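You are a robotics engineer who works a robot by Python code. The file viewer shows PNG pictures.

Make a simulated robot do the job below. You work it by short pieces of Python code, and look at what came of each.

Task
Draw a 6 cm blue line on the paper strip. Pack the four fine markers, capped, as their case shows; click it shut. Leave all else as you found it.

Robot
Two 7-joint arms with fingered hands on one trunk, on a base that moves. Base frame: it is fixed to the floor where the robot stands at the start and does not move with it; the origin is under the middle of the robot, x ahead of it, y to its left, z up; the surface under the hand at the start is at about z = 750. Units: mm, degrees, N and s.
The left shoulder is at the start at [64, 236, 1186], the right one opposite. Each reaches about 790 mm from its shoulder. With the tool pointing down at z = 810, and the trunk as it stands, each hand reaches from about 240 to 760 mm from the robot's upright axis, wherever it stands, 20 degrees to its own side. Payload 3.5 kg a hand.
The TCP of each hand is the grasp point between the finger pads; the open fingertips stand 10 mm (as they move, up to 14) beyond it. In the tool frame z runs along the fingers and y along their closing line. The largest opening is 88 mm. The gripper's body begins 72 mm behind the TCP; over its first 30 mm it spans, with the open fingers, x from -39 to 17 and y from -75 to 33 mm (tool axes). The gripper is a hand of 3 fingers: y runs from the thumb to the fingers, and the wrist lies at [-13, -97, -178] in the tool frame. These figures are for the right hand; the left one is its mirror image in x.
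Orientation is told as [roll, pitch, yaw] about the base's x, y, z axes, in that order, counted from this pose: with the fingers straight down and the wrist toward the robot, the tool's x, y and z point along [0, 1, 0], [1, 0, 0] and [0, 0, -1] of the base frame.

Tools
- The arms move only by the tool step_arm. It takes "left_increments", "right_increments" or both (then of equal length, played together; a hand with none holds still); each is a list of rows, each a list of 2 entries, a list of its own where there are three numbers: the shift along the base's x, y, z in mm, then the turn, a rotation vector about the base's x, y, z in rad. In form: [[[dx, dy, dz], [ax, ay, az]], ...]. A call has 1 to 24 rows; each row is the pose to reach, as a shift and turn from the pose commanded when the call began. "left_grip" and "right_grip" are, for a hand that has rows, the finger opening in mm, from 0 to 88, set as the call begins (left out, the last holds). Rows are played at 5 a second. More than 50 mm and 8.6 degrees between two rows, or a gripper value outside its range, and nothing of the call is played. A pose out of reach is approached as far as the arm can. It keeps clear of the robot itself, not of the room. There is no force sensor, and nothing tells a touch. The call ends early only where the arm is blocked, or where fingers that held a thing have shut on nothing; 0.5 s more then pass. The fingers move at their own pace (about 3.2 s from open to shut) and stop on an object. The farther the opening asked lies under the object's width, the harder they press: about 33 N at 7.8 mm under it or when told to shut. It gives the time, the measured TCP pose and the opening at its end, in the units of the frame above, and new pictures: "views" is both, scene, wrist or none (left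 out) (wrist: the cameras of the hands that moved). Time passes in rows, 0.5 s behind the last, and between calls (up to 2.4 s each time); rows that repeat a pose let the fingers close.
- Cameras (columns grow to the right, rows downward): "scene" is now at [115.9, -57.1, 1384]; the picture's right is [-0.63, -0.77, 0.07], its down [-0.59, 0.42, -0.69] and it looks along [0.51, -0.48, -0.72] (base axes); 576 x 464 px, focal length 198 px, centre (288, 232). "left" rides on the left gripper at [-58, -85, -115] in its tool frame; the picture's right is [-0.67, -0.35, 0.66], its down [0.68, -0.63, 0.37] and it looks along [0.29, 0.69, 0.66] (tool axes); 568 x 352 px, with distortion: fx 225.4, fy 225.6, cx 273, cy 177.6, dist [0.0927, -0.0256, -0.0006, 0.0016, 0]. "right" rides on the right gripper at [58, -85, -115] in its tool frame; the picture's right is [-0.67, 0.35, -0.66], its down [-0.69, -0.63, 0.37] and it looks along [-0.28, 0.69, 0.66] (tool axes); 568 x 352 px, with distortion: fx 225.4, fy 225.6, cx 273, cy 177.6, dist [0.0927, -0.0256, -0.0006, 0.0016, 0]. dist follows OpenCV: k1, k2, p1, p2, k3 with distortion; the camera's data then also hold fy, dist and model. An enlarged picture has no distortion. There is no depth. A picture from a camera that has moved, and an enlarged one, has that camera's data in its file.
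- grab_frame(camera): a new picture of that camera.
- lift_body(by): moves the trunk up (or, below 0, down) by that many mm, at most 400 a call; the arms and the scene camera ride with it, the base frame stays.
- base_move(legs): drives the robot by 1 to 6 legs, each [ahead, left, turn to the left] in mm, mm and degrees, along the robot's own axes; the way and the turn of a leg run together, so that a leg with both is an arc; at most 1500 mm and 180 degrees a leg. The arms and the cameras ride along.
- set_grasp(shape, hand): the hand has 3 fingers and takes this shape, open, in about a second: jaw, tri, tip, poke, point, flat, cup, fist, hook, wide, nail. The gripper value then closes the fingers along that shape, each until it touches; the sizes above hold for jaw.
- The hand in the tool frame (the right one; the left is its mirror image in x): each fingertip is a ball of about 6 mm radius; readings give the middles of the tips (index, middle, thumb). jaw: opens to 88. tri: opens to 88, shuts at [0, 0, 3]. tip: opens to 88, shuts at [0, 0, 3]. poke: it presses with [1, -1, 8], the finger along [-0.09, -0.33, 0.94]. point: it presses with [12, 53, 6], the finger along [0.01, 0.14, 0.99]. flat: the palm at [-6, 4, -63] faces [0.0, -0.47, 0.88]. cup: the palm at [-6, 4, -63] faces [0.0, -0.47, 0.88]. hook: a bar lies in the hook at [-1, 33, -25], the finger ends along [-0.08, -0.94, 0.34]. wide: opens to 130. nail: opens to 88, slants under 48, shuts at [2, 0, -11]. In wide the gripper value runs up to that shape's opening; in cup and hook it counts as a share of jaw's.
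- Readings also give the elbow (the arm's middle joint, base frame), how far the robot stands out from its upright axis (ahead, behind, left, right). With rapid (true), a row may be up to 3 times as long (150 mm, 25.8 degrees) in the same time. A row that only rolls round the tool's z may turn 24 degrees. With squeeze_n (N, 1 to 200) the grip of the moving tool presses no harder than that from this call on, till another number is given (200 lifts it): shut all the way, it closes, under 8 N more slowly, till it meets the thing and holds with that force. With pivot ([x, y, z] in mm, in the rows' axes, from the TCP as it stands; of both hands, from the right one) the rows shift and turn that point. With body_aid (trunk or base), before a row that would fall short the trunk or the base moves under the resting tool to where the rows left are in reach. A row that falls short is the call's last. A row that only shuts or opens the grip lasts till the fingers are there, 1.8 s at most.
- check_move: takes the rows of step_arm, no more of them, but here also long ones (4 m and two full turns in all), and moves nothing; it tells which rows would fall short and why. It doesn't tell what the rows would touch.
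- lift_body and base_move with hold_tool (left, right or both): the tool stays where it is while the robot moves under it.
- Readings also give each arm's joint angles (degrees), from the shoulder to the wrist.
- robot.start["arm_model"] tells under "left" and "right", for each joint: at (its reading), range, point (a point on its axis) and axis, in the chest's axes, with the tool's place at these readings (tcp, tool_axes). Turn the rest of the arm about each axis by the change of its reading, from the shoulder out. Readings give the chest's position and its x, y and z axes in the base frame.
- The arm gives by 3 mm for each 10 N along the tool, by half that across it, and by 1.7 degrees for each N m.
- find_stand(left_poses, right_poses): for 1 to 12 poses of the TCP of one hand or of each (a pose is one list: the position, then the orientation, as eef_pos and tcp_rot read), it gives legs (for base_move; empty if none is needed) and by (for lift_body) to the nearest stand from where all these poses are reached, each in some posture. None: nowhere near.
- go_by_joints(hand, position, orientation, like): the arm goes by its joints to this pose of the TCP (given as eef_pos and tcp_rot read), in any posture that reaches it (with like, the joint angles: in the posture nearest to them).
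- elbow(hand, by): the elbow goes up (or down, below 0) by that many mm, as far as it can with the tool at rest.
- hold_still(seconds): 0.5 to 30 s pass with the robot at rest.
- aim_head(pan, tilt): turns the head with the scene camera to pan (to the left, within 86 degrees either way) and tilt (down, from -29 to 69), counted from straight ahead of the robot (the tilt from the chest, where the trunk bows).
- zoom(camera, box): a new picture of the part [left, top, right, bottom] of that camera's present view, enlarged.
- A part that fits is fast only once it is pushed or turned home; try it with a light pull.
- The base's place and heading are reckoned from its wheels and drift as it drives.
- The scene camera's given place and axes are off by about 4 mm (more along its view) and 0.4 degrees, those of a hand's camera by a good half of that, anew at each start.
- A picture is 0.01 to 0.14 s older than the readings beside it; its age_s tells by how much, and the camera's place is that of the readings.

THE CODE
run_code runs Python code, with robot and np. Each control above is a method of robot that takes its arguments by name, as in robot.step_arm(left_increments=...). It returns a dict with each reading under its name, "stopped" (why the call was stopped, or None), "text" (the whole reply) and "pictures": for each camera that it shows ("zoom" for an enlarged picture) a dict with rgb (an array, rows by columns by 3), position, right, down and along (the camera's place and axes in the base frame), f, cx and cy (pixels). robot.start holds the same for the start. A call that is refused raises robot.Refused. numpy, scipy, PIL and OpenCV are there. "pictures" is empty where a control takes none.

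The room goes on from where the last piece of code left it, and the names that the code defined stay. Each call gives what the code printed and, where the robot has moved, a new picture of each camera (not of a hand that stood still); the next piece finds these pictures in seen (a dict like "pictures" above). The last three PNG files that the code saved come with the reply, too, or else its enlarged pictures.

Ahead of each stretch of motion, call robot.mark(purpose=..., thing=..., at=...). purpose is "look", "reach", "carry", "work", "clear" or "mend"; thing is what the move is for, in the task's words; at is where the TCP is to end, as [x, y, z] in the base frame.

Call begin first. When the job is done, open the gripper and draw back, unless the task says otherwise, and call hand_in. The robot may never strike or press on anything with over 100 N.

Request:
begin()

```text
The code runs in /workdir/runs/start0.
clock: 0.0
left_eef_pos: [519.7, -73.6, 1132.2]
left_tcp_rot: [0.1, 0.0, 0.0]
left_gripper_width: 87.9
left_shape: jaw
left_fingertips: [[-5.3, 49.4, 1.7], [9.2, 49.8, 3.0], [-0.3, -50.4, 1.0]]
left_joint angles: [78.8, -15.8, -7.3, 82.6, 61.8, -163.7, 104.8]
left_elbow: [305.1, 85.2, 1088.8]
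right_eef_pos: [357.0, -432.2, 870.9]
right_tcp_rot: [0.1, 0.2, 0.1]
right_gripper_width: 87.4
right_shape: jaw
right_fingertips: [[5.8, 48.9, 2.6], [-9.0, 50.5, 3.1], [-0.4, -50.5, 1.4]]
right_joint angles: [-29.1, 102.0, -1.0, 123.8, 44.9, -31.7, 74.4]
right_elbow: [52.8, -537.6, 1224.6]
trunk travel left (down, up): [-252.0, 203.0]
robot x, y, heading: [-0.0, -2.1, 0.0]
stands out: [584.0, 230.0, 317.0, 608.0]
chest position: [5.4, -2.4, 1175.7]
chest axes: [[0.9937, 0.0003, -0.1119], [0.0, 1.0, 0.0022], [0.1119, -0.0022, 0.9937]]
head pan, tilt: [-39.2, 40.9]
at 0 s; pictures: scene, right, left
```

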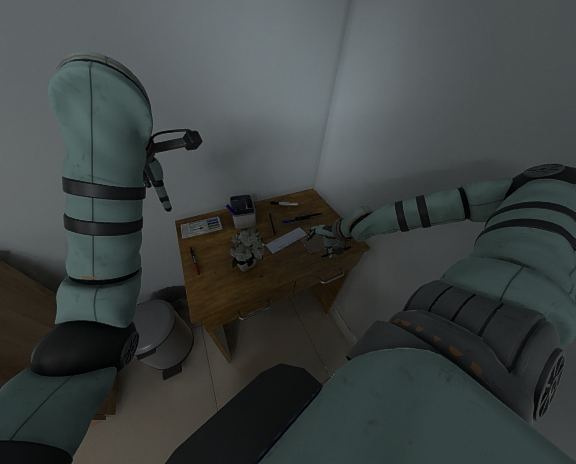

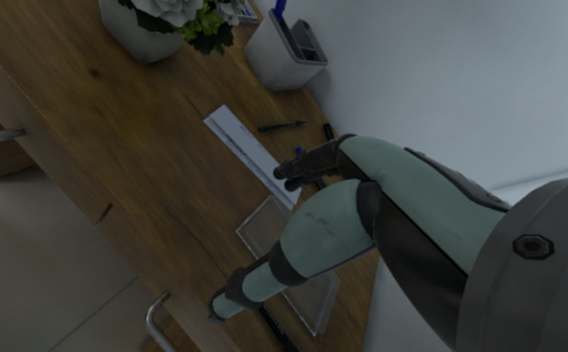

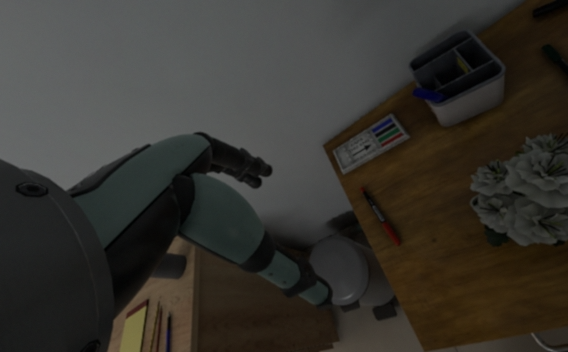

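```python
from PIL import Image
import os, json
print(robot.start.keys())
print(robot.start['text'])
print(robot.start['arm_model'])
for k,v in robot.start['pictures'].items():
    print(k,{a:b for a,b in v.items() if a!='rgb'})
def save(p,name,gain=1.0,gamma=0.7,scale=1):
    a=p['rgb'].astype(float)/255
    a=np.clip(a*gain,0,1)**gamma
    im=Image.fromarray((a*255).astype(np.uint8))
    if scale!=1: im=im.resize((int(im.width*scale),int(im.height*scale)),Image.LANCZOS)
    im.save(name)
z=robot.zoom(camera='scene',box=[170,170,380,340])
print({a:b for a,b in z['pictures']['zoom'].items() if a!='rgb'}, z['pictures']['zoom']['rgb'].shape)
Z0=z['pictures']['zoom']
save(Z0,'z0.png',1.5)
```

```text
dict_keys(['stopped', 'text', 'clock', 'left_eef_pos', 'left_tcp_rot', 'left_gripper_width', 'left_shape', 'left_fingertips', 'left_joint angles', 'left_elbow', 'right_eef_pos', 'right_tcp_rot', 'right_gripper_width', 'right_shape', 'right_fingertips', 'right_joint angles', 'right_elbow', 'trunk travel left (down, up)', 'robot x, y, heading', 'stands out', 'chest position', 'chest axes', 'head pan, tilt', 'pictures', 'arm_model'])
clock: 0.0
left_eef_pos: [519.7, -73.6, 1132.2]
left_tcp_rot: [0.1, 0.0, 0.0]
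left_gripper_width: 87.9
left_shape: jaw
left_fingertips: [[-5.3, 49.4, 1.7], [9.2, 49.8, 3.0], [-0.3, -50.4, 1.0]]
left_joint angles: [78.8, -15.8, -7.3, 82.6, 61.8, -163.7, 104.8]
left_elbow: [305.1, 85.2, 1088.8]
right_eef_pos: [357.0, -432.2, 870.9]
right_tcp_rot: [0.1, 0.2, 0.1]
right_gripper_width: 87.4
right_shape: jaw
right_fingertips: [[5.8, 48.9, 2.6], [-9.0, 50.5, 3.1], [-0.4, -50.5, 1.4]]
right_joint angles: [-29.1, 102.0, -1.0, 123.8, 44.9, -31.7, 74.4]
right_elbow: [52.8, -537.6, 1224.6]
trunk travel left (down, up): [-252.0, 203.0]
robot x, y, heading: [-0.0, -2.1, 0.0]
stands out: [584.0, 230.0, 317.0, 608.0]
chest position: [5.4, -2.4, 1175.7]
chest axes: [[0.9937, 0.0003, -0.1119], [0.0, 1.0, 0.0022], [0.1119, -0.0022, 0.9937]]
head pan, tilt: [-39.2, 40.9]
{'left': {'at': [78.79, -15.75, -7.34, 82.64, 61.81, -163.7, 104.83], 'range': [[-66.0, 170.0], [-23.0, 147.0], [-147.0, 147.0], [2.0, 144.0], [-164.0, 164.0], [-164.0, 164.0], [-172.0, 172.0]], 'point': [[37.3, 175.6, 0.6], [56.8, 238.3, 15.8], [131.2, 195.7, -12.5], [308.4, 84.8, -52.3], [352.3, 31.6, 14.4], [396.4, -55.7, 182.4], [434.3, -55.8, 142.5]], 'axis': [[0.0004, -0.956, -0.2934], [0.1923, -0.2878, 0.9382], [-0.8238, 0.4722, 0.3137], [-0.5535, -0.7896, -0.265], [-0.227, 0.4492, -0.8641], [-0.9515, 0.2208, -0.2141], [-0.6883, 0.0025, 0.7255]], 'slides': [False, False, False, False, False, False, False], 'tcp': [512.8, -68.9, 16.7], 'tool_axes': [[-0.0001, 1.0, -0.0035], [0.9936, 0.0005, 0.1131], [0.1131, -0.0035, -0.9936]]}, 'right': {'at': [-29.08, 102.03, -1.01, 123.85, 44.92, -31.67, 74.39], 'range': [[-66.0, 170.0], [-23.0, 147.0], [-147.0, 147.0], [2.0, 144.0], [-164.0, 164.0], [-164.0, 164.0], [-172.0, 172.0]], 'point': [[37.2, -170.4, 1.4], [27.5, -237.0, 3.9], [23.5, -325.0, 23.9],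 [39.1, -534.6, 56.7], [120.1, -522.0, 6.8], [264.7, -440.4, -94.2], [302.6, -440.5, -134.1]], 'axis': [[-0.0009, -0.9547, 0.2976], [-0.875, 0.1449, 0.462], [-0.0445, -0.9742, 0.2213], [0.4976, 0.1705, 0.8505], [0.7442, 0.4198, -0.5195], [0.9498, -0.2306, 0.2115], [0.6879, -0.0017, -0.7259]], 'slides': [False, False, False, False, False, False, False], 'tcp': [381.0, -428.2, -260.0], 'tool_axes': [[-0.0017, 1.0, -0.0039], [0.9936, 0.0021, 0.1125], [0.1125, -0.0037, -0.9936]]}}
scene {'position': array([ 115.9,  -57.1, 1384. ]), 'right': array([-0.6284, -0.7748,  0.069 ]), 'down': array([-0.5885,  0.4155, -0.6935]), 'along': array([ 0.5086, -0.4765, -0.7171]), 'f': 198.3, 'cx': 288.0, 'cy': 232.0, 'age_s': 0.051}
right {'position': array([ 271.3, -374.1,  985.6]), 'right': array([ 0.3507, -0.6702,  0.6541]), 'down': array([-0.6292, -0.686 , -0.3655]), 'along': array([ 0.6935, -0.2834, -0.6623]), 'f': 225.4, 'cx': 273.0, 'cy': 177.6, 'fy': 225.6, 'dist': array([ 0.0927, -0.0256, -0.0006,  0.0016,  0.    ]), 'model': 'radial', 'age_s': 0.03}
left {'position': array([ 433.8, -133.6, 1247.5]), 'right': array([-0.3493, -0.6692, -0.6559]), 'down': array([-0.6293,  0.6861, -0.3649]), 'along': array([ 0.6942,  0.2853, -0.6608]), 'f': 225.4, 'cx': 273.0, 'cy': 177.6, 'fy': 225.6, 'dist': array([ 0.0927, -0.0256, -0.0006,  0.0016,  0.    ]), 'model': 'radial', 'age_s': 0.053}
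{'position': array([ 115.9,  -57.1, 1384. ]), 'right': array([-0.6284, -0.7748,  0.069 ]), 'down': array([-0.5885,  0.4155, -0.6935]), 'along': array([ 0.5086, -0.4765, -0.7171]), 'f': 541.1, 'cx': 323.5, 'cy': 169.2, 'age_s': 0.051} (464, 576, 3)
at 0 s; pictures: z0.png
```

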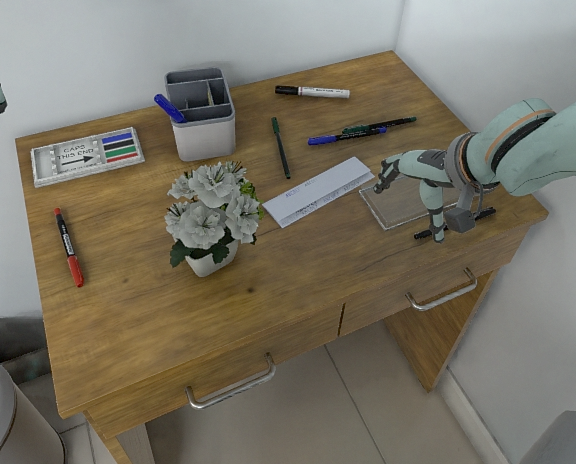

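```python
ZS={}
def zm(name,cam,box,gain=1.6,scale=1.6,gamma=0.7):
    z=robot.zoom(camera=cam,box=box)['pictures']['zoom']
    ZS[name]=z
    save(z,name+'.png',gain,gamma,scale=scale)
    return z
zm('case','scene',[176,208,228,250])
zm('pens','scene',[264,190,330,242])
zm('paper','scene',[260,218,312,260])
```

```text
at 0 s; pictures: case.png, pens.png, paper.png
```

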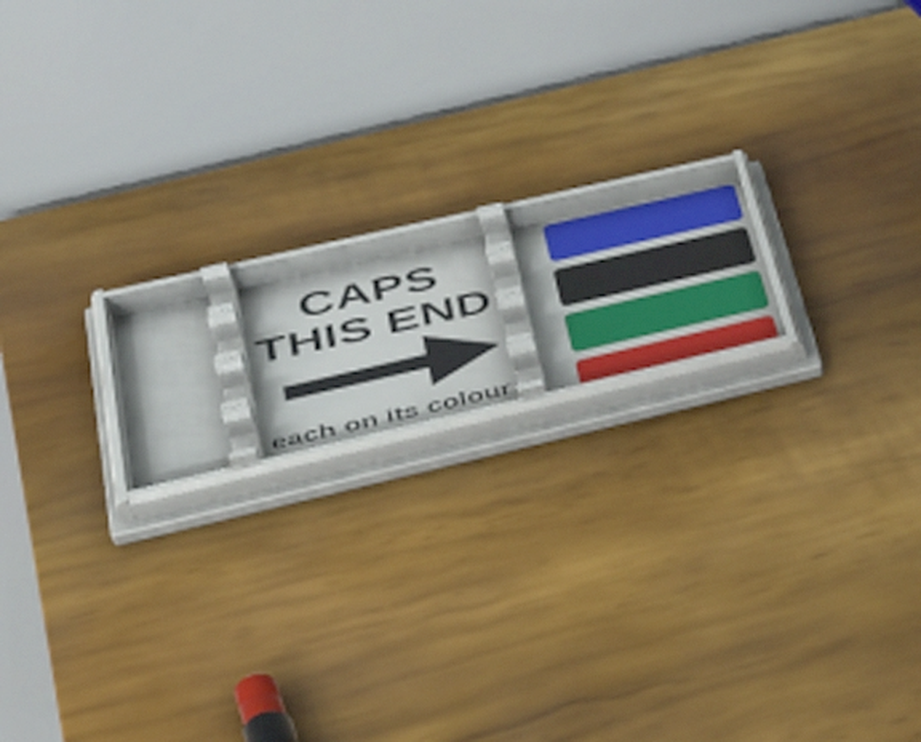

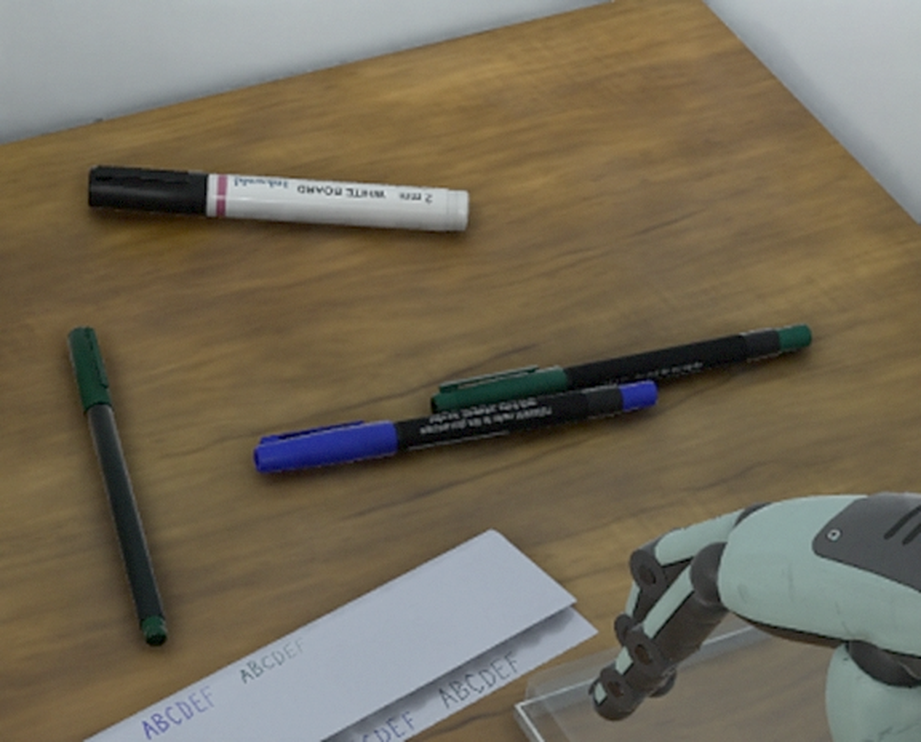

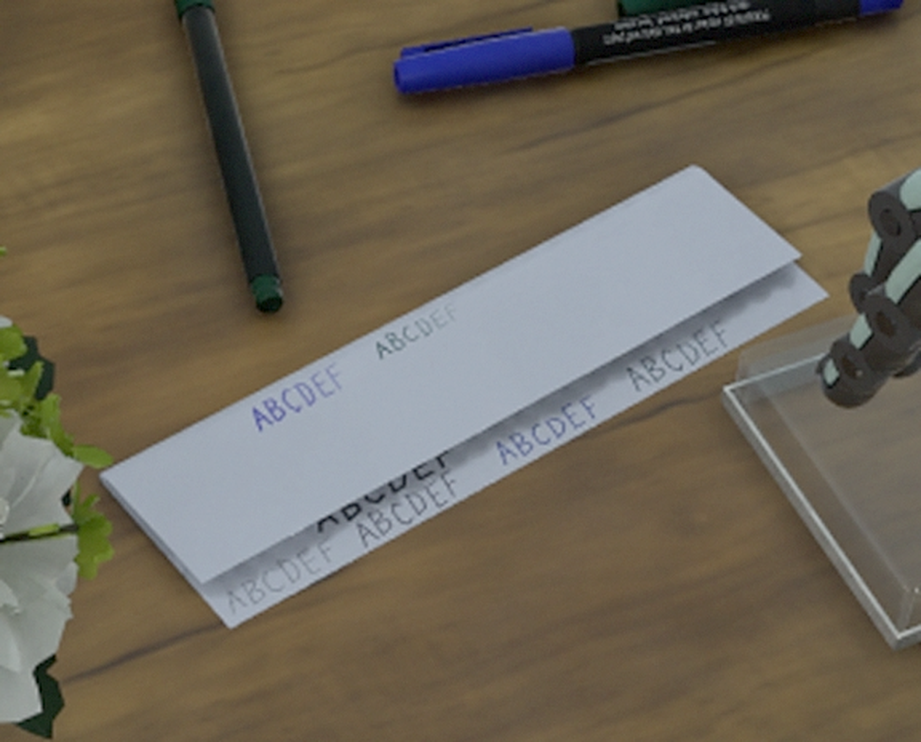

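```python
zm('lid','scene',[296,218,360,270])
zm('red','scene',[170,238,222,280])
zm('holder','scene',[218,188,270,232])
```

```text
at 0 s; pictures: lid.png, red.png, holder.png
```

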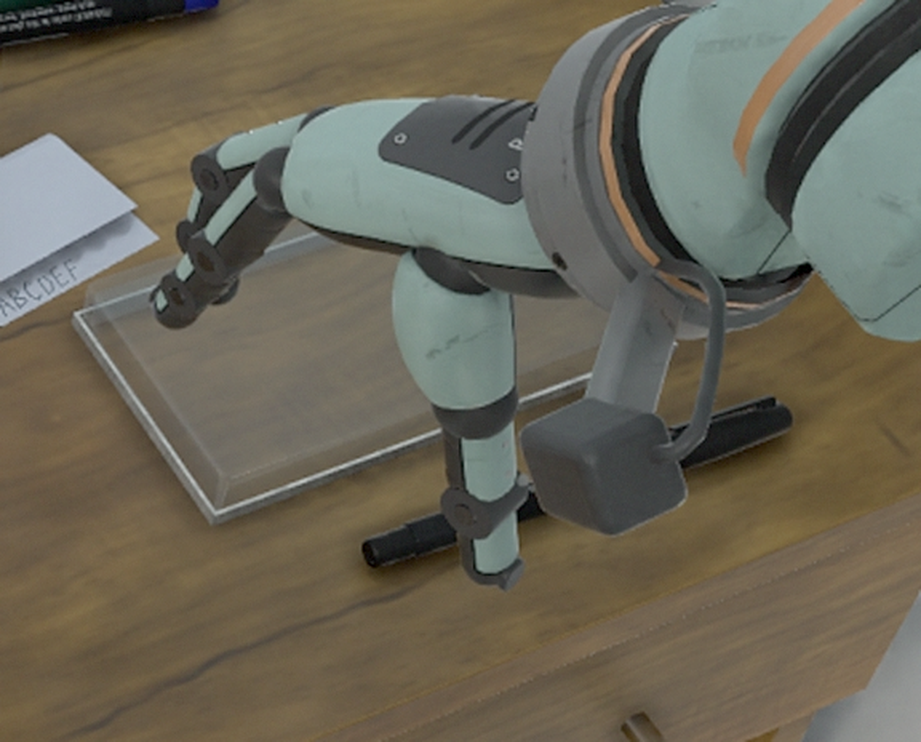

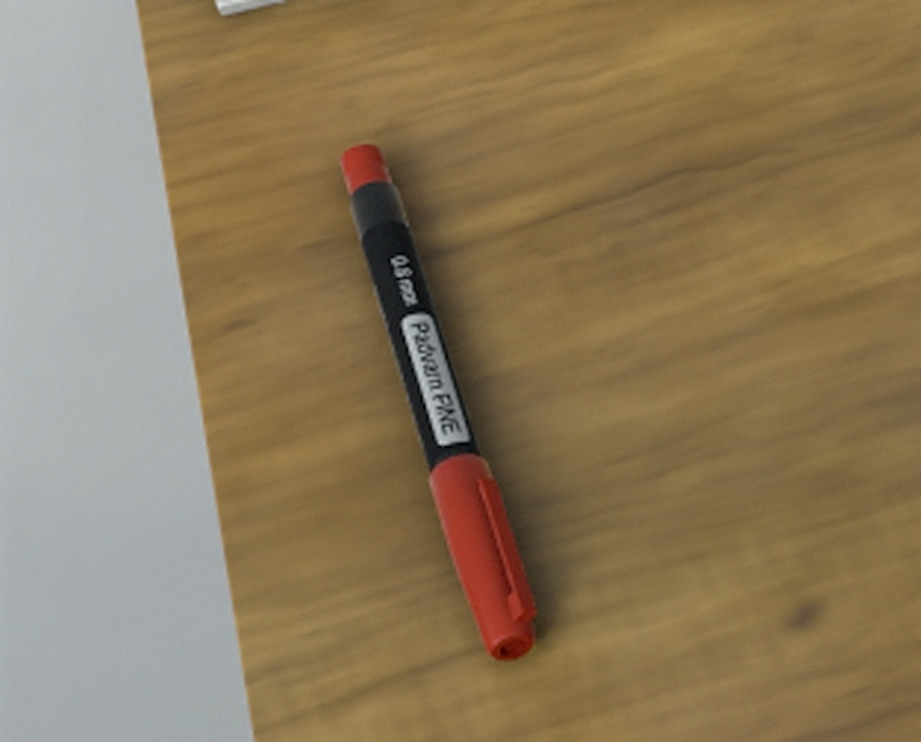

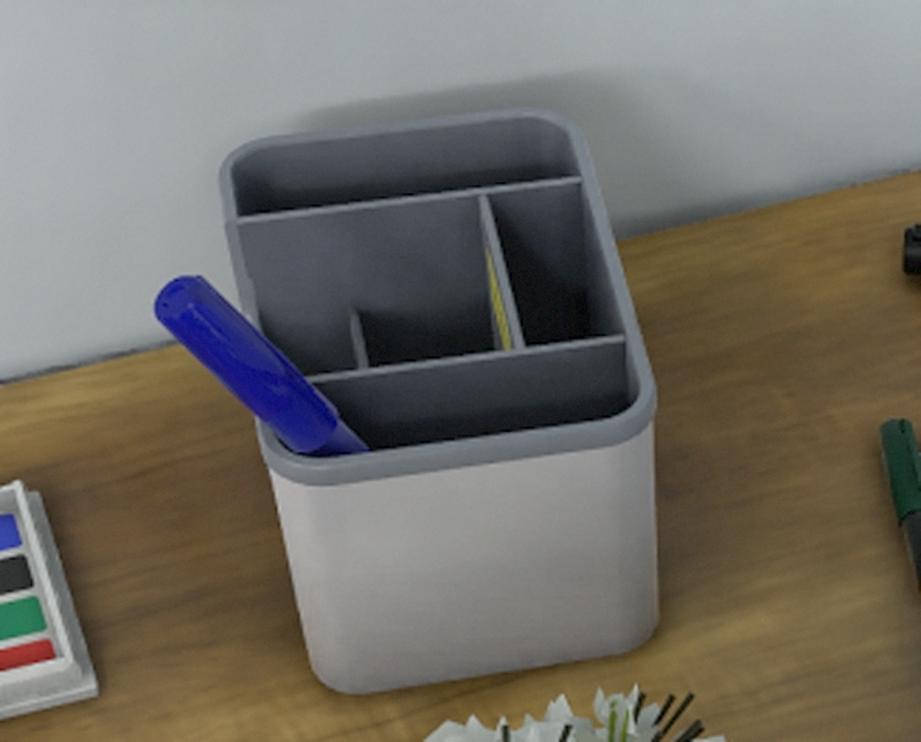

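```python
zm('r_lid','right',[190,180,400,352],gain=2)
zm('r_paper','right',[180,90,360,220],gain=2)
zm('l_case','left',[315,100,435,185],gain=2)
```

```text
at 0 s; pictures: r_lid.png, r_paper.png, l_case.png
```

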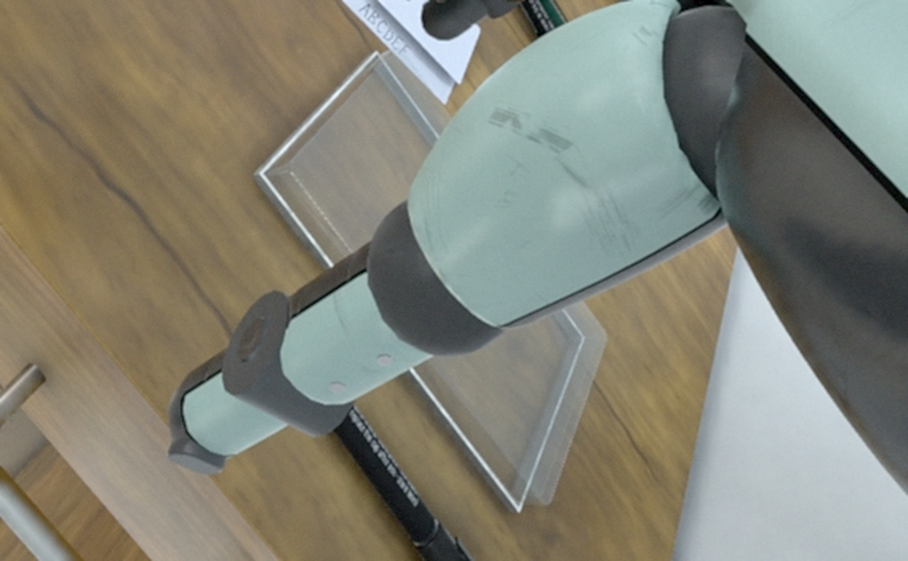

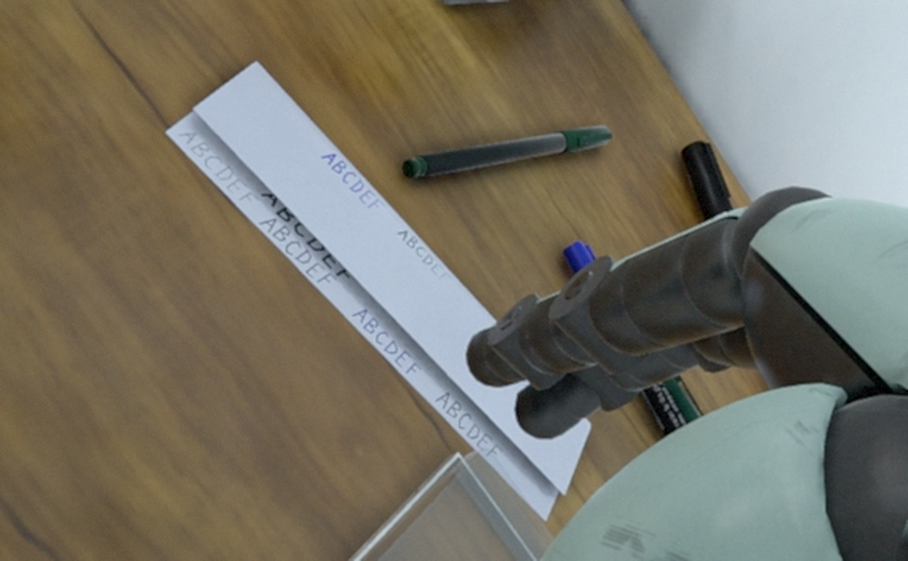

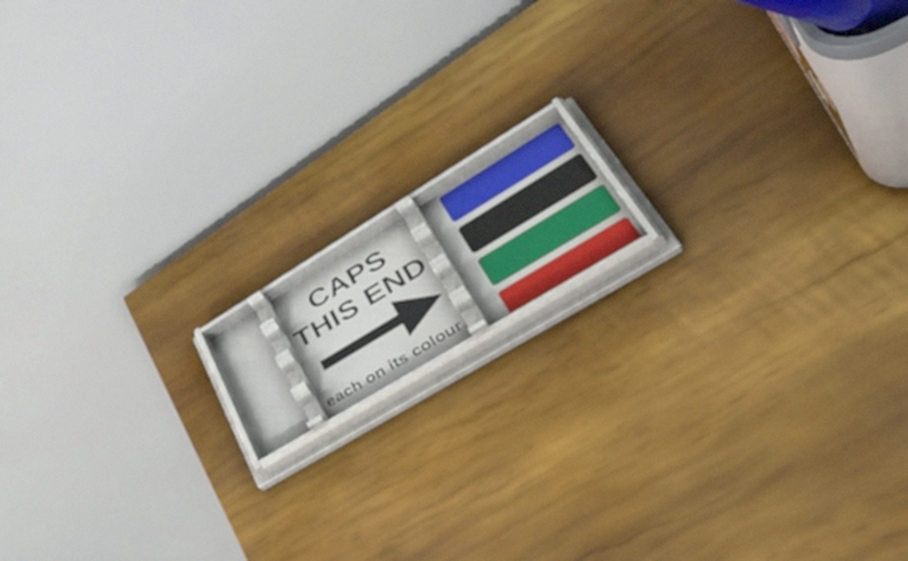

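```python
import cv2
from scipy.spatial.transform import Rotation as Rot
np.set_printoptions(precision=1,suppress=True,linewidth=160)
def ray(p,u,v,s=1.0):
    u=u/s; v=v/s
    if 'dist' in p and p.get('dist') is not None:
        K=np.array([[p['f'],0,p['cx']],[0,p.get('fy',p['f']),p['cy']],[0,0,1]])
        x,y=cv2.undistortPoints(np.array([[[u,v]]],float),K,np.array(p['dist']))[0,0]
    else:
        x=(u-p['cx'])/p['f']; y=(v-p['cy'])/p.get('fy',p['f'])
    d=x*np.array(p['right'])+y*np.array(p['down'])+np.array(p['along'])
    return np.array(p['position'],float), d/np.linalg.norm(d)
def onz(p,u,v,z=750,s=1.6):
    o,d=ray(p,u,v,s); return o+d*(z-o[2])/d[2]
def tri(*rs):
    A=np.zeros((3,3));b=np.zeros(3)
    for o,d in rs:
        M=np.eye(3)-np.outer(d,d);A+=M;b+=M@o
    x=np.linalg.solve(A,b)
    return x,[round(float(np.linalg.norm(np.cross(x-o,d))),1) for o,d in rs]
def proj(p,X,s=1.0):
    X=np.atleast_2d(np.array(X,float))-p['position']
    z=X@p['along']; x=X@p['right']/z; y=X@p['down']/z
    if 'dist' in p and p.get('dist') is not None:
        k1,k2,p1,p2,k3=p['dist']; r2=x*x+y*y; f=1+k1*r2+k2*r2**2+k3*r2**3
        x,y=x*f+2*p1*x*y+p2*(r2+2*x*x), y*f+p1*(r2+2*y*y)+2*p2*x*y
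    return np.c_[p['f']*x+p['cx'],p.get('fy',p['f'])*y+p['cy']]*s
for k in ['r_lid','l_case']: print({a:b for a,b in ZS[k].items() if a!='rgb'})
R=lambda n,u,v: ray(ZS[n],u,v,1.6)
print('case FL',tri(R('case',116,544),R('l_case',262,490)))
print('case FR',tri(R('case',821,375),R('l_case',681,251)))
print('case rim BR',tri(R('case',740,152),R('l_case',558,100)))
print('case rim BL',tri(R('case',96,293),R('l_case',197,330)))
print('arrow tip',tri(R('case',499,345),R('l_case',440,295)))
print('blue c1',tri(R('case',545,226),R('l_case',441,199)))
print('paper low FL',tri(R('paper',232,628),R('r_paper',166,131)))
print('paper low FR',tri(R('paper',828,296),R('r_paper',546,520)))
print('paper up FL',tri(R('paper',204,583),R('r_paper',193,109)))
print('paper up FR',tri(R('paper',802,258),R('r_paper',564,495)))
print('paper BL',tri(R('paper',101,473),R('r_paper',257,61)))
print('paper BR',tri(R('paper',695,165),R('r_paper',589,421)))
print('lid1',tri(R('lid',74,316),R('r_lid',378,53)))
print('lid2',tri(R('lid',213,520),R('r_lid',255,176)))
print('grn end',tri(R('paper',269,297),R('r_paper',410,168)))
```

```text
{'position': array([ 271.3, -374.1,  985.6]), 'right': array([ 0.4, -0.7,  0.7]), 'down': array([-0.6, -0.7, -0.4]), 'along': array([ 0.7, -0.3, -0.7]), 'f': 480.4, 'cx': 239.9, 'cy': -5.2, 'age_s': 0.03}
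{'position': array([ 433.8, -133.6, 1247.5]), 'right': array([-0.3, -0.7, -0.7]), 'down': array([-0.6,  0.7, -0.4]), 'along': array([ 0.7,  0.3, -0.7]), 'f': 944.0, 'cx': -128.3, 'cy': 320.0, 'age_s': 0.053}
case FL (array([762.7, -96.1, 773.1]), [0.3, 0.3])
case FR (array([ 721.9, -244.2,  773.7]), [1.7, 1.7])
case rim BR (array([ 786.7, -258. ,  790.3]), [1.5, 1.5])
case rim BL (array([ 828.2, -119.1,  786.6]), [0.3, 0.3])
arrow tip (array([ 768.1, -187. ,  779.4]), [1.2, 1.2])
blue c1 (array([ 794. , -211. ,  785.2]), [0.9, 0.9])
paper low FL (array([ 498.7, -347.8,  755.7]), [4.6, 4.6])
paper low FR (array([ 509.3, -541. ,  738.1]), [3.4, 3.4])
paper up FL (array([ 510.5, -348.3,  759.1]), [4.7, 4.7])
paper up FR (array([ 519.7, -540.3,  743.9]), [3.2, 3.2])
paper BL (array([ 553.1, -349.2,  755.8]), [4.7, 4.7])
paper BR (array([ 559.6, -538.1,  745.5]), [3.9, 3.9])
lid1 (array([ 494.2, -491.4,  747.2]), [3.5, 3.5])
lid2 (array([ 404.6, -465.2,  758.6]), [5.0, 5.0])
grn end (array([ 576.9, -414.1,  754.6]), [4.9, 4.9])
at 0 s; pictures: none, as the robot has not moved
```

```python
def ortho(p,x0,x1,y0,y1,z=750,res=1.0,gain=1.6,grid=50,name='o.png',gamma=0.7):
    # picture: up=+x, right=-y
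    ys=np.arange(y1,y0,-res); xs=np.arange(x1,x0,-res)
    Y,X=np.meshgrid(ys,xs)
    uv=proj(p,np.c_[X.ravel(),Y.ravel(),np.full(X.size,z)]).reshape(*X.shape,2).astype(np.float32)-0.5
    im=cv2.remap(p['rgb'],uv[...,0],uv[...,1],cv2.INTER_CUBIC)
    im=(np.clip(im/255*gain,0,1)**gamma*255).astype(np.uint8).copy()
    if grid:
        ov=im.copy()
        for x in np.arange(np.ceil(x0/grid)*grid,x1,grid):
            r=int(round((x1-x)/res)); cv2.line(ov,(0,r),(im.shape[1],r),(0,255,255),1); cv2.putText(im,str(int(x)),(2,r-2),0,0.4,(255,255,0),1);cv2.putText(ov,str(int(x)),(2,r-2),0,0.4,(255,255,0),1)
        for y in np.arange(np.ceil(y0/grid)*grid,y1,grid):
            c=int(round((y1-y)/res)); cv2.line(ov,(c,0),(c,im.shape[0]),(0,255,255),1); cv2.putText(im,str(int(y)),(c+2,12),0,0.4,(255,255,0),1);cv2.putText(ov,str(int(y)),(c+2,12),0,0.4,(255,255,0),1)
        im=cv2.addWeighted(im,0.7,ov,0.3,0)
    if name: Image.fromarray(im).save(name)
    return im
ortho(Z0,200,950,-850,100,z=750,res=0.9);
```

```text
at 0 s; pictures: o.png
```

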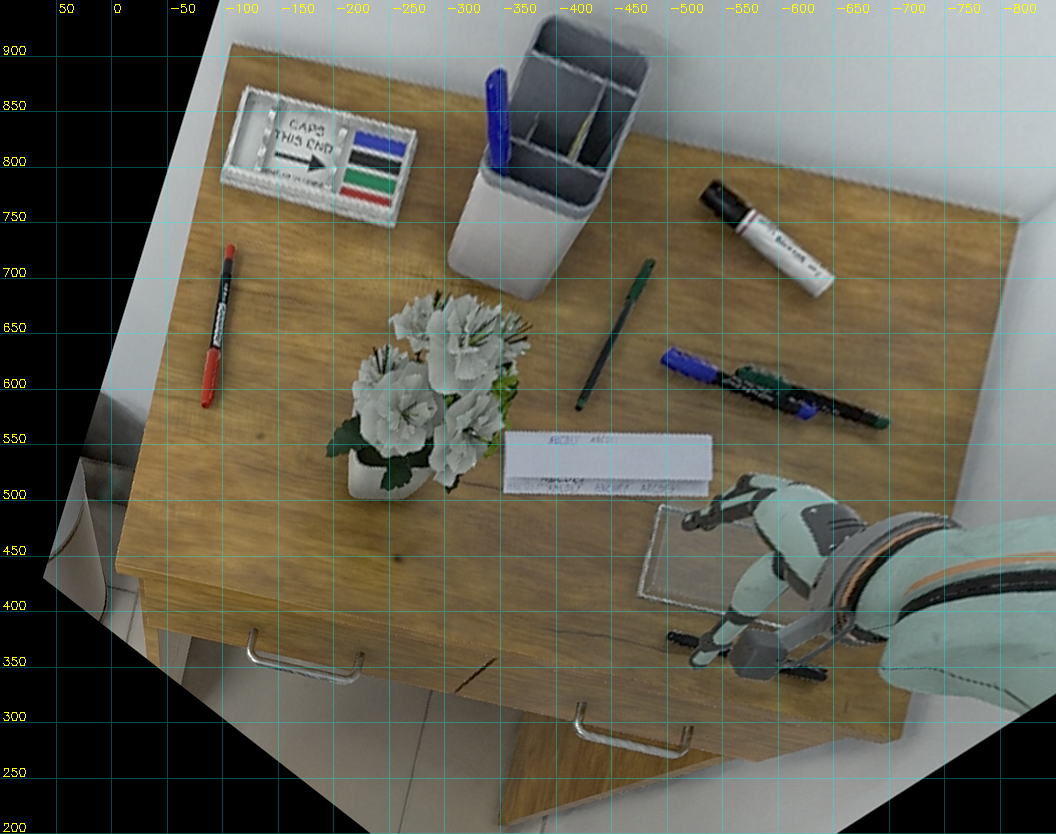

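```python
zm('r_lid1','right',[225,185,320,244],gain=2.2)
zm('r_lid2','right',[270,275,380,343],gain=2.2)
zm('floor','scene',[100,230,390,464],gain=2.2)
```

```text
at 0 s; pictures: r_lid1.png, r_lid2.png, floor.png
```

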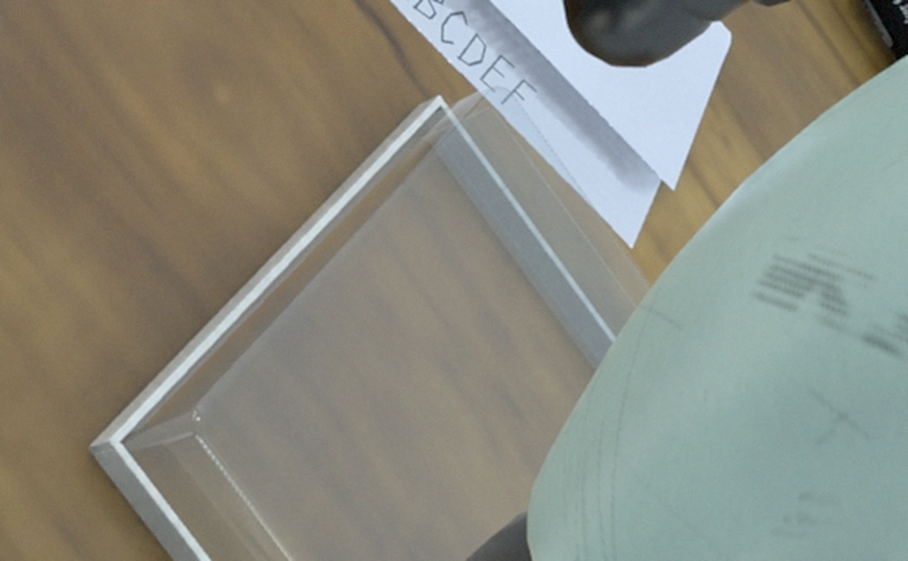

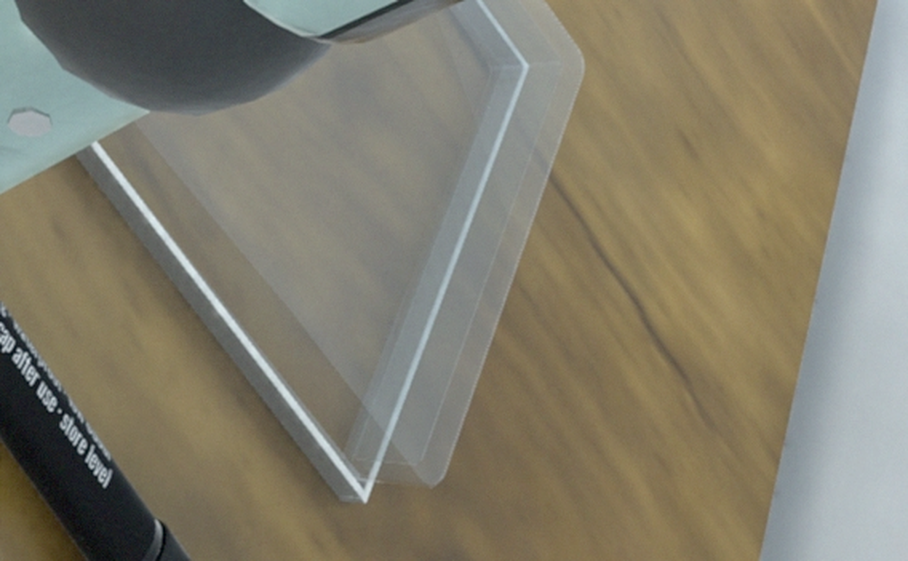

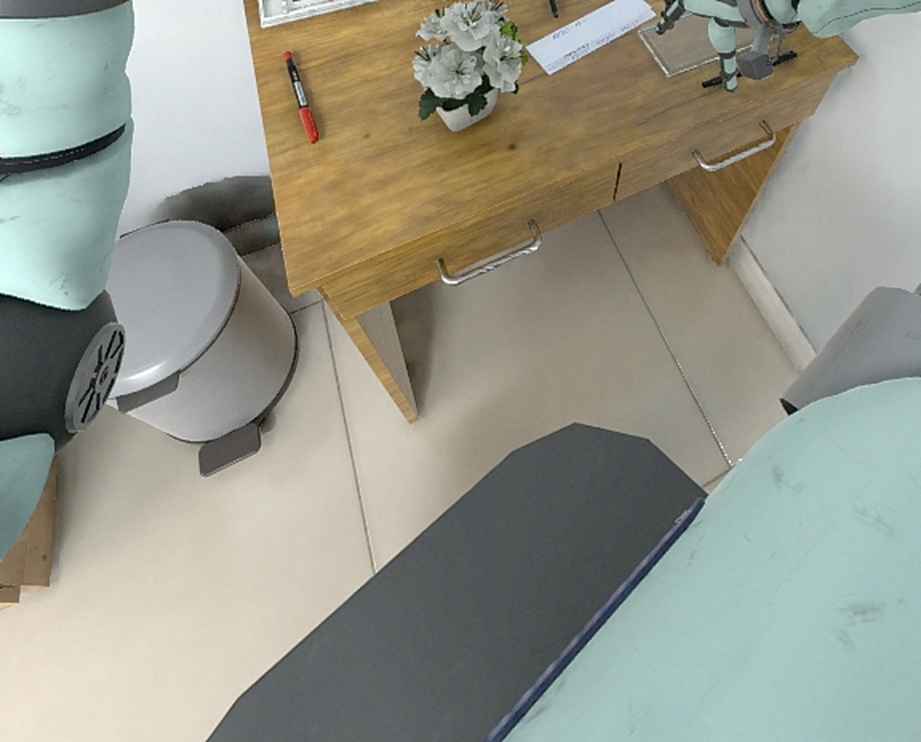

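```python
F=ZS['floor']
th=np.radians(-12.2); U=np.array([np.cos(th),np.sin(th),0]); V=np.array([-np.sin(th),np.cos(th),0])
def uv(p): return np.array([p@U,p@V,p[2]])
for n,(a,b,z) in dict(skirt1=(728,262,0),skirt2=(800,370,0),legL=(412,423,0),legR=(718,266,0),deskFL=(291,292,750),deskFR=(858,58,750),pedal=(203,475,20),pedal2=(259,450,20),other=(48,586,0),tile1=(600,210,0),tile2=(730,465,0),tile3=(324,305,0),tile4=(375,572,0),h1=(447,281,680),h2=(703,166,680)).items():
    p=onz(F,a,b,z); print(n,p,uv(p))
for z in (200,300,400):
    print(z,[onz(F,a,b,z)[:2] for a,b in [(575,423),(512,452),(648,439),(240,695),(705,492)]])
for n,(a,b) in dict(BL=(15,139),BR=(393,51)).items():
    p=onz(Z0,a,b,750,1); print(n,p,uv(p))
for n,(zz,a,b) in dict(bluecap=('pens',256,459),bluecapedge=('pens',395,437),bluetail=('pens',656,394),grncap=('pens',433,402),grncapedge=('pens',567,381),grntail=('pens',811,335),redtail=('red',360,152),redcapedge=('red',460,468),redcap=('red',511,646),blktail=('lid',368,554),blkcap=('lid',790,416)).items():
    p=onz(ZS[zz],a,b,756); print(n,p,uv(p))
r=robot.check_move(right_increments=[[[250,-100,-100],[0,0,-0.36]]])
print(r)
r=robot.check_move(left_increments=[[[100,-440,-360],[0,0,-0.36]]])
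print(r)
print(robot.find_stand(left_poses=[[620,-520,765,0,0,-21],[800,-185,780,0,0,-12],[660,-95,765,0,0,-99]],right_poses=[[580,-660,765,0,0,-19],[360,-570,765,0,0,-14]]))
```

```text
skirt1 [ 311.1 -715.9    0. ] [ 455.3 -634.     0. ]
skirt2 [  72.8 -671.     0. ] [ 212.9 -640.4    0. ]
legL [467.4 -25.9   0. ] [462.3  73.4   0. ]
legR [ 318.7 -691.3    0. ] [ 457.6 -608.4    0. ]
deskFL [441.6  -3.9 750. ] [432.4  89.5 750. ]
deskFR [ 285.9 -706.6  750. ] [ 428.7 -630.2  750. ]
pedal [611.6 283.4  20. ] [537.9 406.2  20. ]
pedal2 [589.3 198.8  20. ] [534.  318.8  20. ]
other [619.2 512.6   0. ] [496.9 631.9   0. ]
tile1 [ 579.6 -564.9    0. ] [ 685.9 -429.6    0. ]
tile2 [  55.1 -443.2    0. ] [ 147.5 -421.5    0. ]
tile3 [761.7  16.7   0. ] [741.  177.3   0. ]
tile4 [320.2 116.2   0. ] [288.4 181.3   0. ]
h1 [ 388.8 -131.8  680. ] [407.9 -46.7 680. ]
h2 [ 318.5 -457.5  680. ] [ 408.  -379.8  680. ]
200 [array([ 257.6, -231.7]), array([ 287.9, -132. ]), array([ 168.9, -309.3]), array([288.8, 269.9]), array([  65. , -332.3])]
300 [array([ 245.6, -216.9]), array([ 273.3, -125.7]), array([ 164.4, -288. ]), array([274.2, 242.2]), array([  69.3, -309.1])]
400 [array([ 233.6, -202.2]), array([ 258.8, -119.4]), array([ 159.9, -266.7]), array([259.6, 214.6]), array([  73.6, -285.8])]
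BL [ 910.7 -108.3  750. ] [913.   86.6 750. ]
BR [ 749.6 -816.4  750. ] [ 905.2 -639.6  750. ]
bluecap [ 625.  -492.2  756. ] [ 714.9 -349.   756. ]
bluecapedge [ 606.8 -537.2  756. ] [ 706.6 -396.8  756. ]
bluetail [ 571.9 -625.5  756. ] [ 691.2 -490.6  756. ]
grncap [ 612.8 -559.2  756. ] [ 717.1 -417.   756. ]
grncapedge [ 594.5 -604.5  756. ] [ 708.9 -465.2  756. ]
grntail [ 563.  -693.3  756. ] [ 696.8 -558.7  756. ]
redtail [ 722.6 -107.3  756. ] [728.9  47.8 756. ]
redcapedge [628.3 -92.6 756. ] [633.7  42.3 756. ]
redcap [581.4 -84.3 756. ] [586.1  40.4 756. ]
blktail [ 376.5 -497.4  756. ] [ 473.1 -406.6  756. ]
blkcap [ 337.3 -637.3  756. ] [ 464.4 -551.6  756. ]
{'stopped': None, 'text': 'every row is in reach\nright fingertips at the last pose, as now bent (base frame): [[653.0, -544.0, 771.0], [649.0, -557.0, 770.0], [559.0, -514.0, 772.0]]', 'every row is in reach': '', 'right fingertips at the last pose, as now bent (base frame)': [[653.0, -544.0, 771.0], [649.0, -557.0, 770.0], [559.0, -514.0, 772.0]], 'pictures': {}}
{'stopped': None, 'text': "left hand would fall short: row 1 (row 1: the arm would meet the robot's body; short by 397.0 mm and 14.0 degrees; no clear posture reaches the last pose from here; it does with the base 318.0 mm ahead and -318.0 to the left; with body_aid the robot looks for a place from which the rows are in reach)\nleft fingertips at the last pose, as now bent (base frame): [[662.0, -535.0, 772.0], [668.0, -522.0, 771.0], [571.0, -495.0, 773.0]]", 'left hand would fall short': "row 1 (row 1: the arm would meet the robot's body; short by 397.0 mm and 14.0 degrees; no clear posture reaches the last pose from here; it does with the base 318.0 mm ahead and -318.0 to the left; with body_aid the robot looks for a place from which the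 rows are in reach)", 'left fingertips at the last pose, as now bent (base frame)': [[662.0, -535.0, 772.0], [668.0, -522.0, 771.0], [571.0, -495.0, 773.0]], 'pictures': {}}
{'stopped': None, 'text': 'legs: [[75.0, -150.0, 0.0], [0.0, 0.0, -30.0]]\nby: -200.0', 'legs': [[75.0, -150.0, 0.0], [0.0, 0.0, -30.0]], 'by': -200.0, 'pictures': {}}
at 0 s; pictures: scene
```

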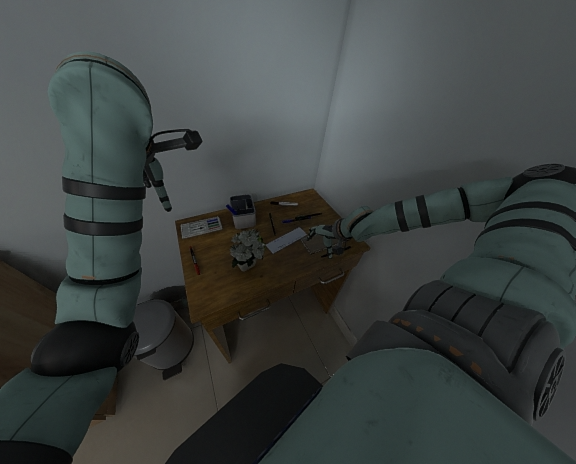

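```python
R0=np.array([[0,1,0],[1,0,0],[0,0,-1.]]).T
def Rrpy(rpy): return Rot.from_euler('xyz',rpy,degrees=True).as_matrix()@R0
def rpyR(Rm): return Rot.from_matrix(Rm@R0.T).as_euler('xyz',degrees=True)
S=dict(robot.start)
def pose(h,s=None):
    s=s or S
    return np.array(s[h+'_eef_pos'],float),Rrpy(s[h+'_tcp_rot'])
def tips(h,s=None):
    s=s or S
    p,Rm=pose(h,s); return np.array(s[h+'_fingertips'])@Rm.T+p
def overlay(p,name,balls=(),lines=(),pts=(),gain=2,scale=1.6,gamma=0.7):
    a=(np.clip(p['rgb']/255*gain,0,1)**gamma*255).astype(np.uint8)
    im=cv2.resize(a,None,fx=scale,fy=scale,interpolation=cv2.INTER_CUBIC)
    I=lambda q:(int(round((q[0]-.5)*16)),int(round((q[1]-.5)*16)))
    for c,r in balls:
        d=c-p['position']; d/=np.linalg.norm(d); e1=np.cross(d,[0.1,0.2,1]); e1/=np.linalg.norm(e1); e2=np.cross(d,e1)
        q=proj(p,[c+r*(np.cos(t)*e1+np.sin(t)*e2) for t in np.linspace(0,2*np.pi,37)],scale)
        for i in range(36): cv2.line(im,I(q[i]),I(q[i+1]),(255,0,0),1,cv2.LINE_AA,4)
    for L in lines:
        q=proj(p,L,scale)
        for i in range(len(q)-1): cv2.line(im,I(q[i]),I(q[i+1]),(255,255,0),1,cv2.LINE_AA,4)
    for c in pts:
        q=proj(p,c,scale)[0]; cv2.circle(im,I(q),32,(255,0,255),-1,cv2.LINE_AA,4)
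    Image.fromarray(im).save(name)
for h,box in (('right',[190,150,370,335]),('left',[215,145,395,330])):
    z=robot.zoom(camera=h,box=box)['pictures']['zoom']; ZS['ft_'+h]=z
    print(z['rgb'].shape,z['f'])
    overlay(z,'ft_'+h+'.png',balls=[(t,6) for t in tips(h)],scale=2.4)
overlay(ZS['lid'],'ft_scene.png',balls=[(t,6) for t in tips('right')])
```

```text
(351, 568, 3) 441.2
(351, 568, 3) 440.8
at 0 s; pictures: ft_right.png, ft_left.png, ft_scene.png
```

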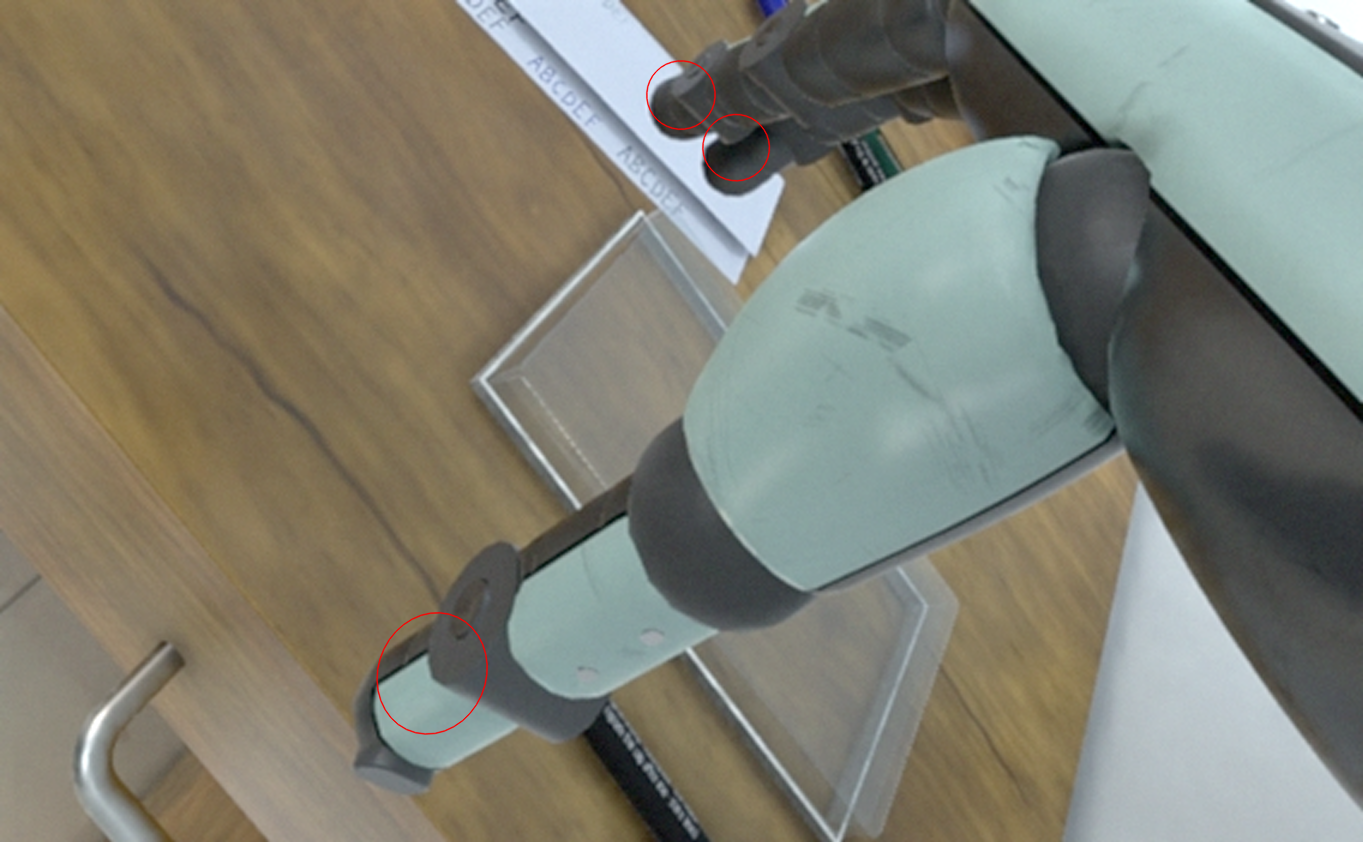

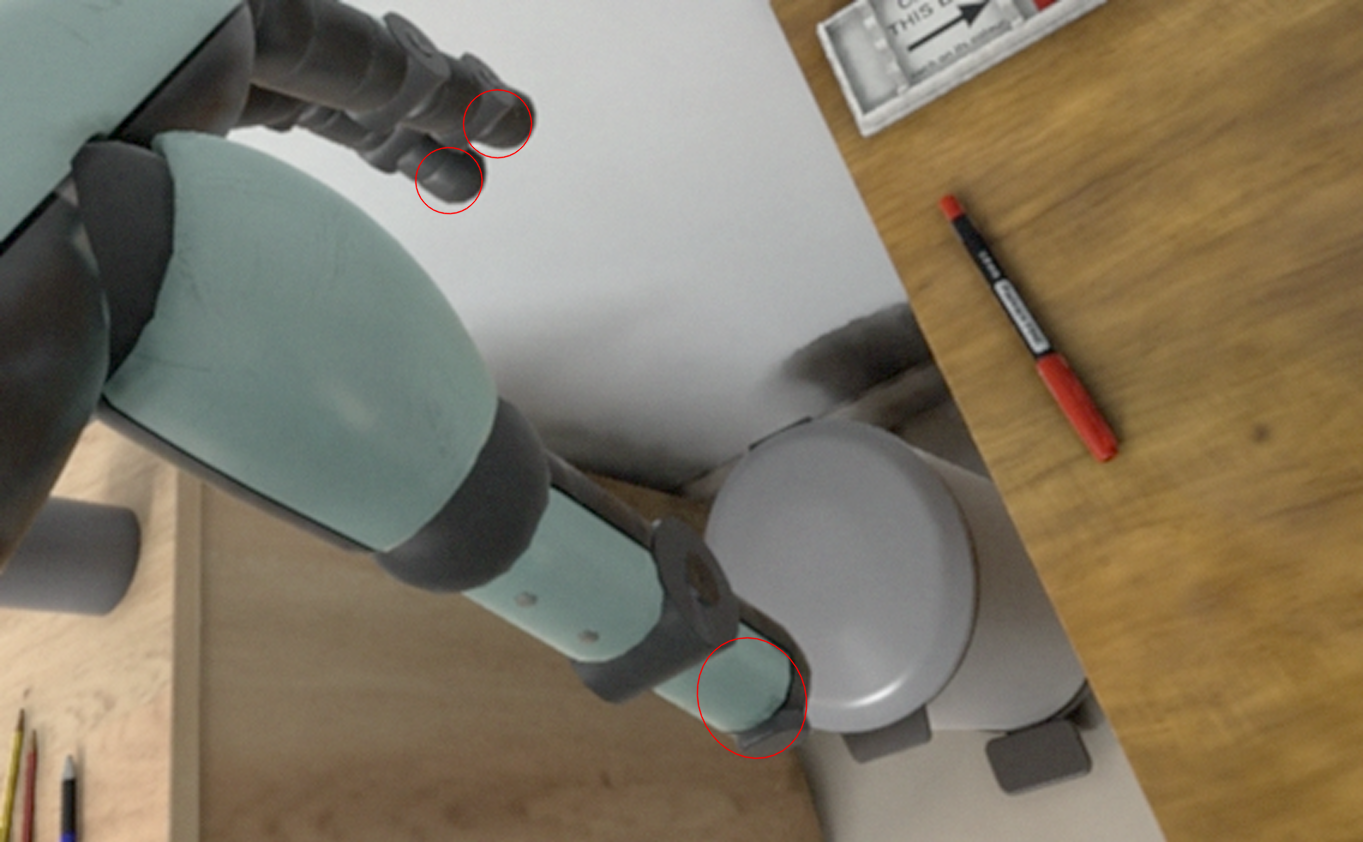

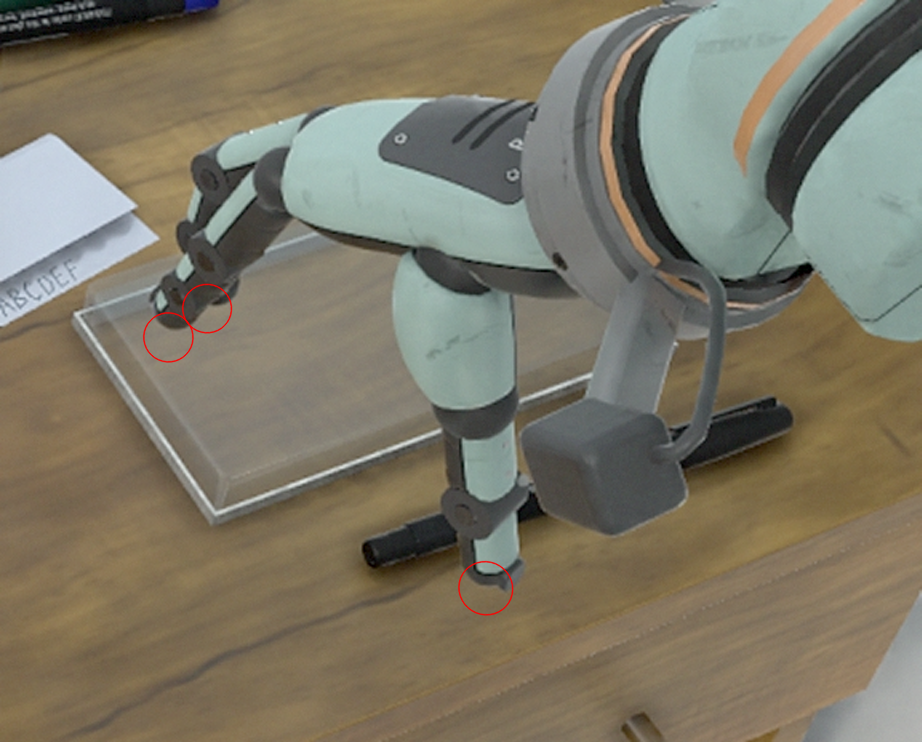

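```python
import time
VIEWS=[]; STAND=0
def snap(cam,box=None,mag=3,tag=''):
    W,H=(576,464) if cam=='scene' else (568,352)
    if box is None: box=[0,0,W,H]
    tw,thh=W/mag,H/mag
    nx=max(1,int(np.ceil((box[2]-box[0]-tw)/(tw*0.85)-1e-6))+1); ny=max(1,int(np.ceil((box[3]-box[1]-thh)/(thh*0.85)-1e-6))+1)
    tl=[]
    for x in (np.linspace(box[0],box[2]-tw,nx) if nx>1 else [(box[0]+box[2]-tw)/2]):
        for y in (np.linspace(box[1],box[3]-thh,ny) if ny>1 else [(box[1]+box[3]-thh)/2]):
            x=min(max(x,0),W-tw); y=min(max(y,0),H-thh)
            tl.append(robot.zoom(camera=cam,box=[int(x),int(y),int(x+tw),int(y+thh)])['pictures']['zoom'])
    f=np.median([t['f'] for t in tl])
    x0=min(-t['cx']/t['f'] for t in tl); x1=max((t['rgb'].shape[1]-t['cx'])/t['f'] for t in tl)
    y0=min(-t['cy']/t['f'] for t in tl); y1=max((t['rgb'].shape[0]-t['cy'])/t['f'] for t in tl)
    Wm,Hm=int((x1-x0)*f),int((y1-y0)*f); cx,cy=-x0*f,-y0*f
    acc=np.zeros((Hm,Wm,3),np.float32); w=np.zeros((Hm,Wm),np.float32)
    for t in tl:
        s=f/t['f']; M=np.array([[s,0,cx-s*t['cx']+0.5*s-0.5],[0,s,cy-s*t['cy']+0.5*s-0.5]])
        m=np.zeros(t['rgb'].shape[:2],np.float32); m[2:-2,2:-2]=1
        mm=cv2.warpAffine(m,M,(Wm,Hm)); acc+=cv2.warpAffine(t['rgb'].astype(np.float32),M,(Wm,Hm),flags=cv2.INTER_CUBIC)*mm[...,None]; w+=mm
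    v={k:np.array(tl[0][k],float) for k in ('position','right','down','along')}
    v.update(rgb=np.clip(acc/np.maximum(w,1e-6)[...,None],0,255).astype(np.uint8),f=f,cx=cx,cy=cy,cam=cam,stand=STAND,tag=tag,S={k:S[k] for k in S if k not in('pictures','arm_model')})
    v['raw']={k:v[k].copy() for k in ('position','right','down','along')}
    VIEWS.append(v); return v
t=time.time()
v=snap('scene',[165,175,380,335],5,'start'); print(v['rgb'].shape,time.time()-t); save(v,'a.png',1.5)
v=snap('right',[0,0,400,352],3,'start'); print(v['rgb'].shape,time.time()-t); save(v,'b.png',1.5)
v=snap('left',[310,0,568,352],3,'start'); print(v['rgb'].shape,time.time()-t); save(v,'c.png',1.5)
```

```text
(799, 1068, 3) 8.376822471618652
(1038, 1179, 3) 23.12808871269226
(1041, 758, 3) 32.183515548706055
at 0 s; pictures: a.png, b.png, c.png
```

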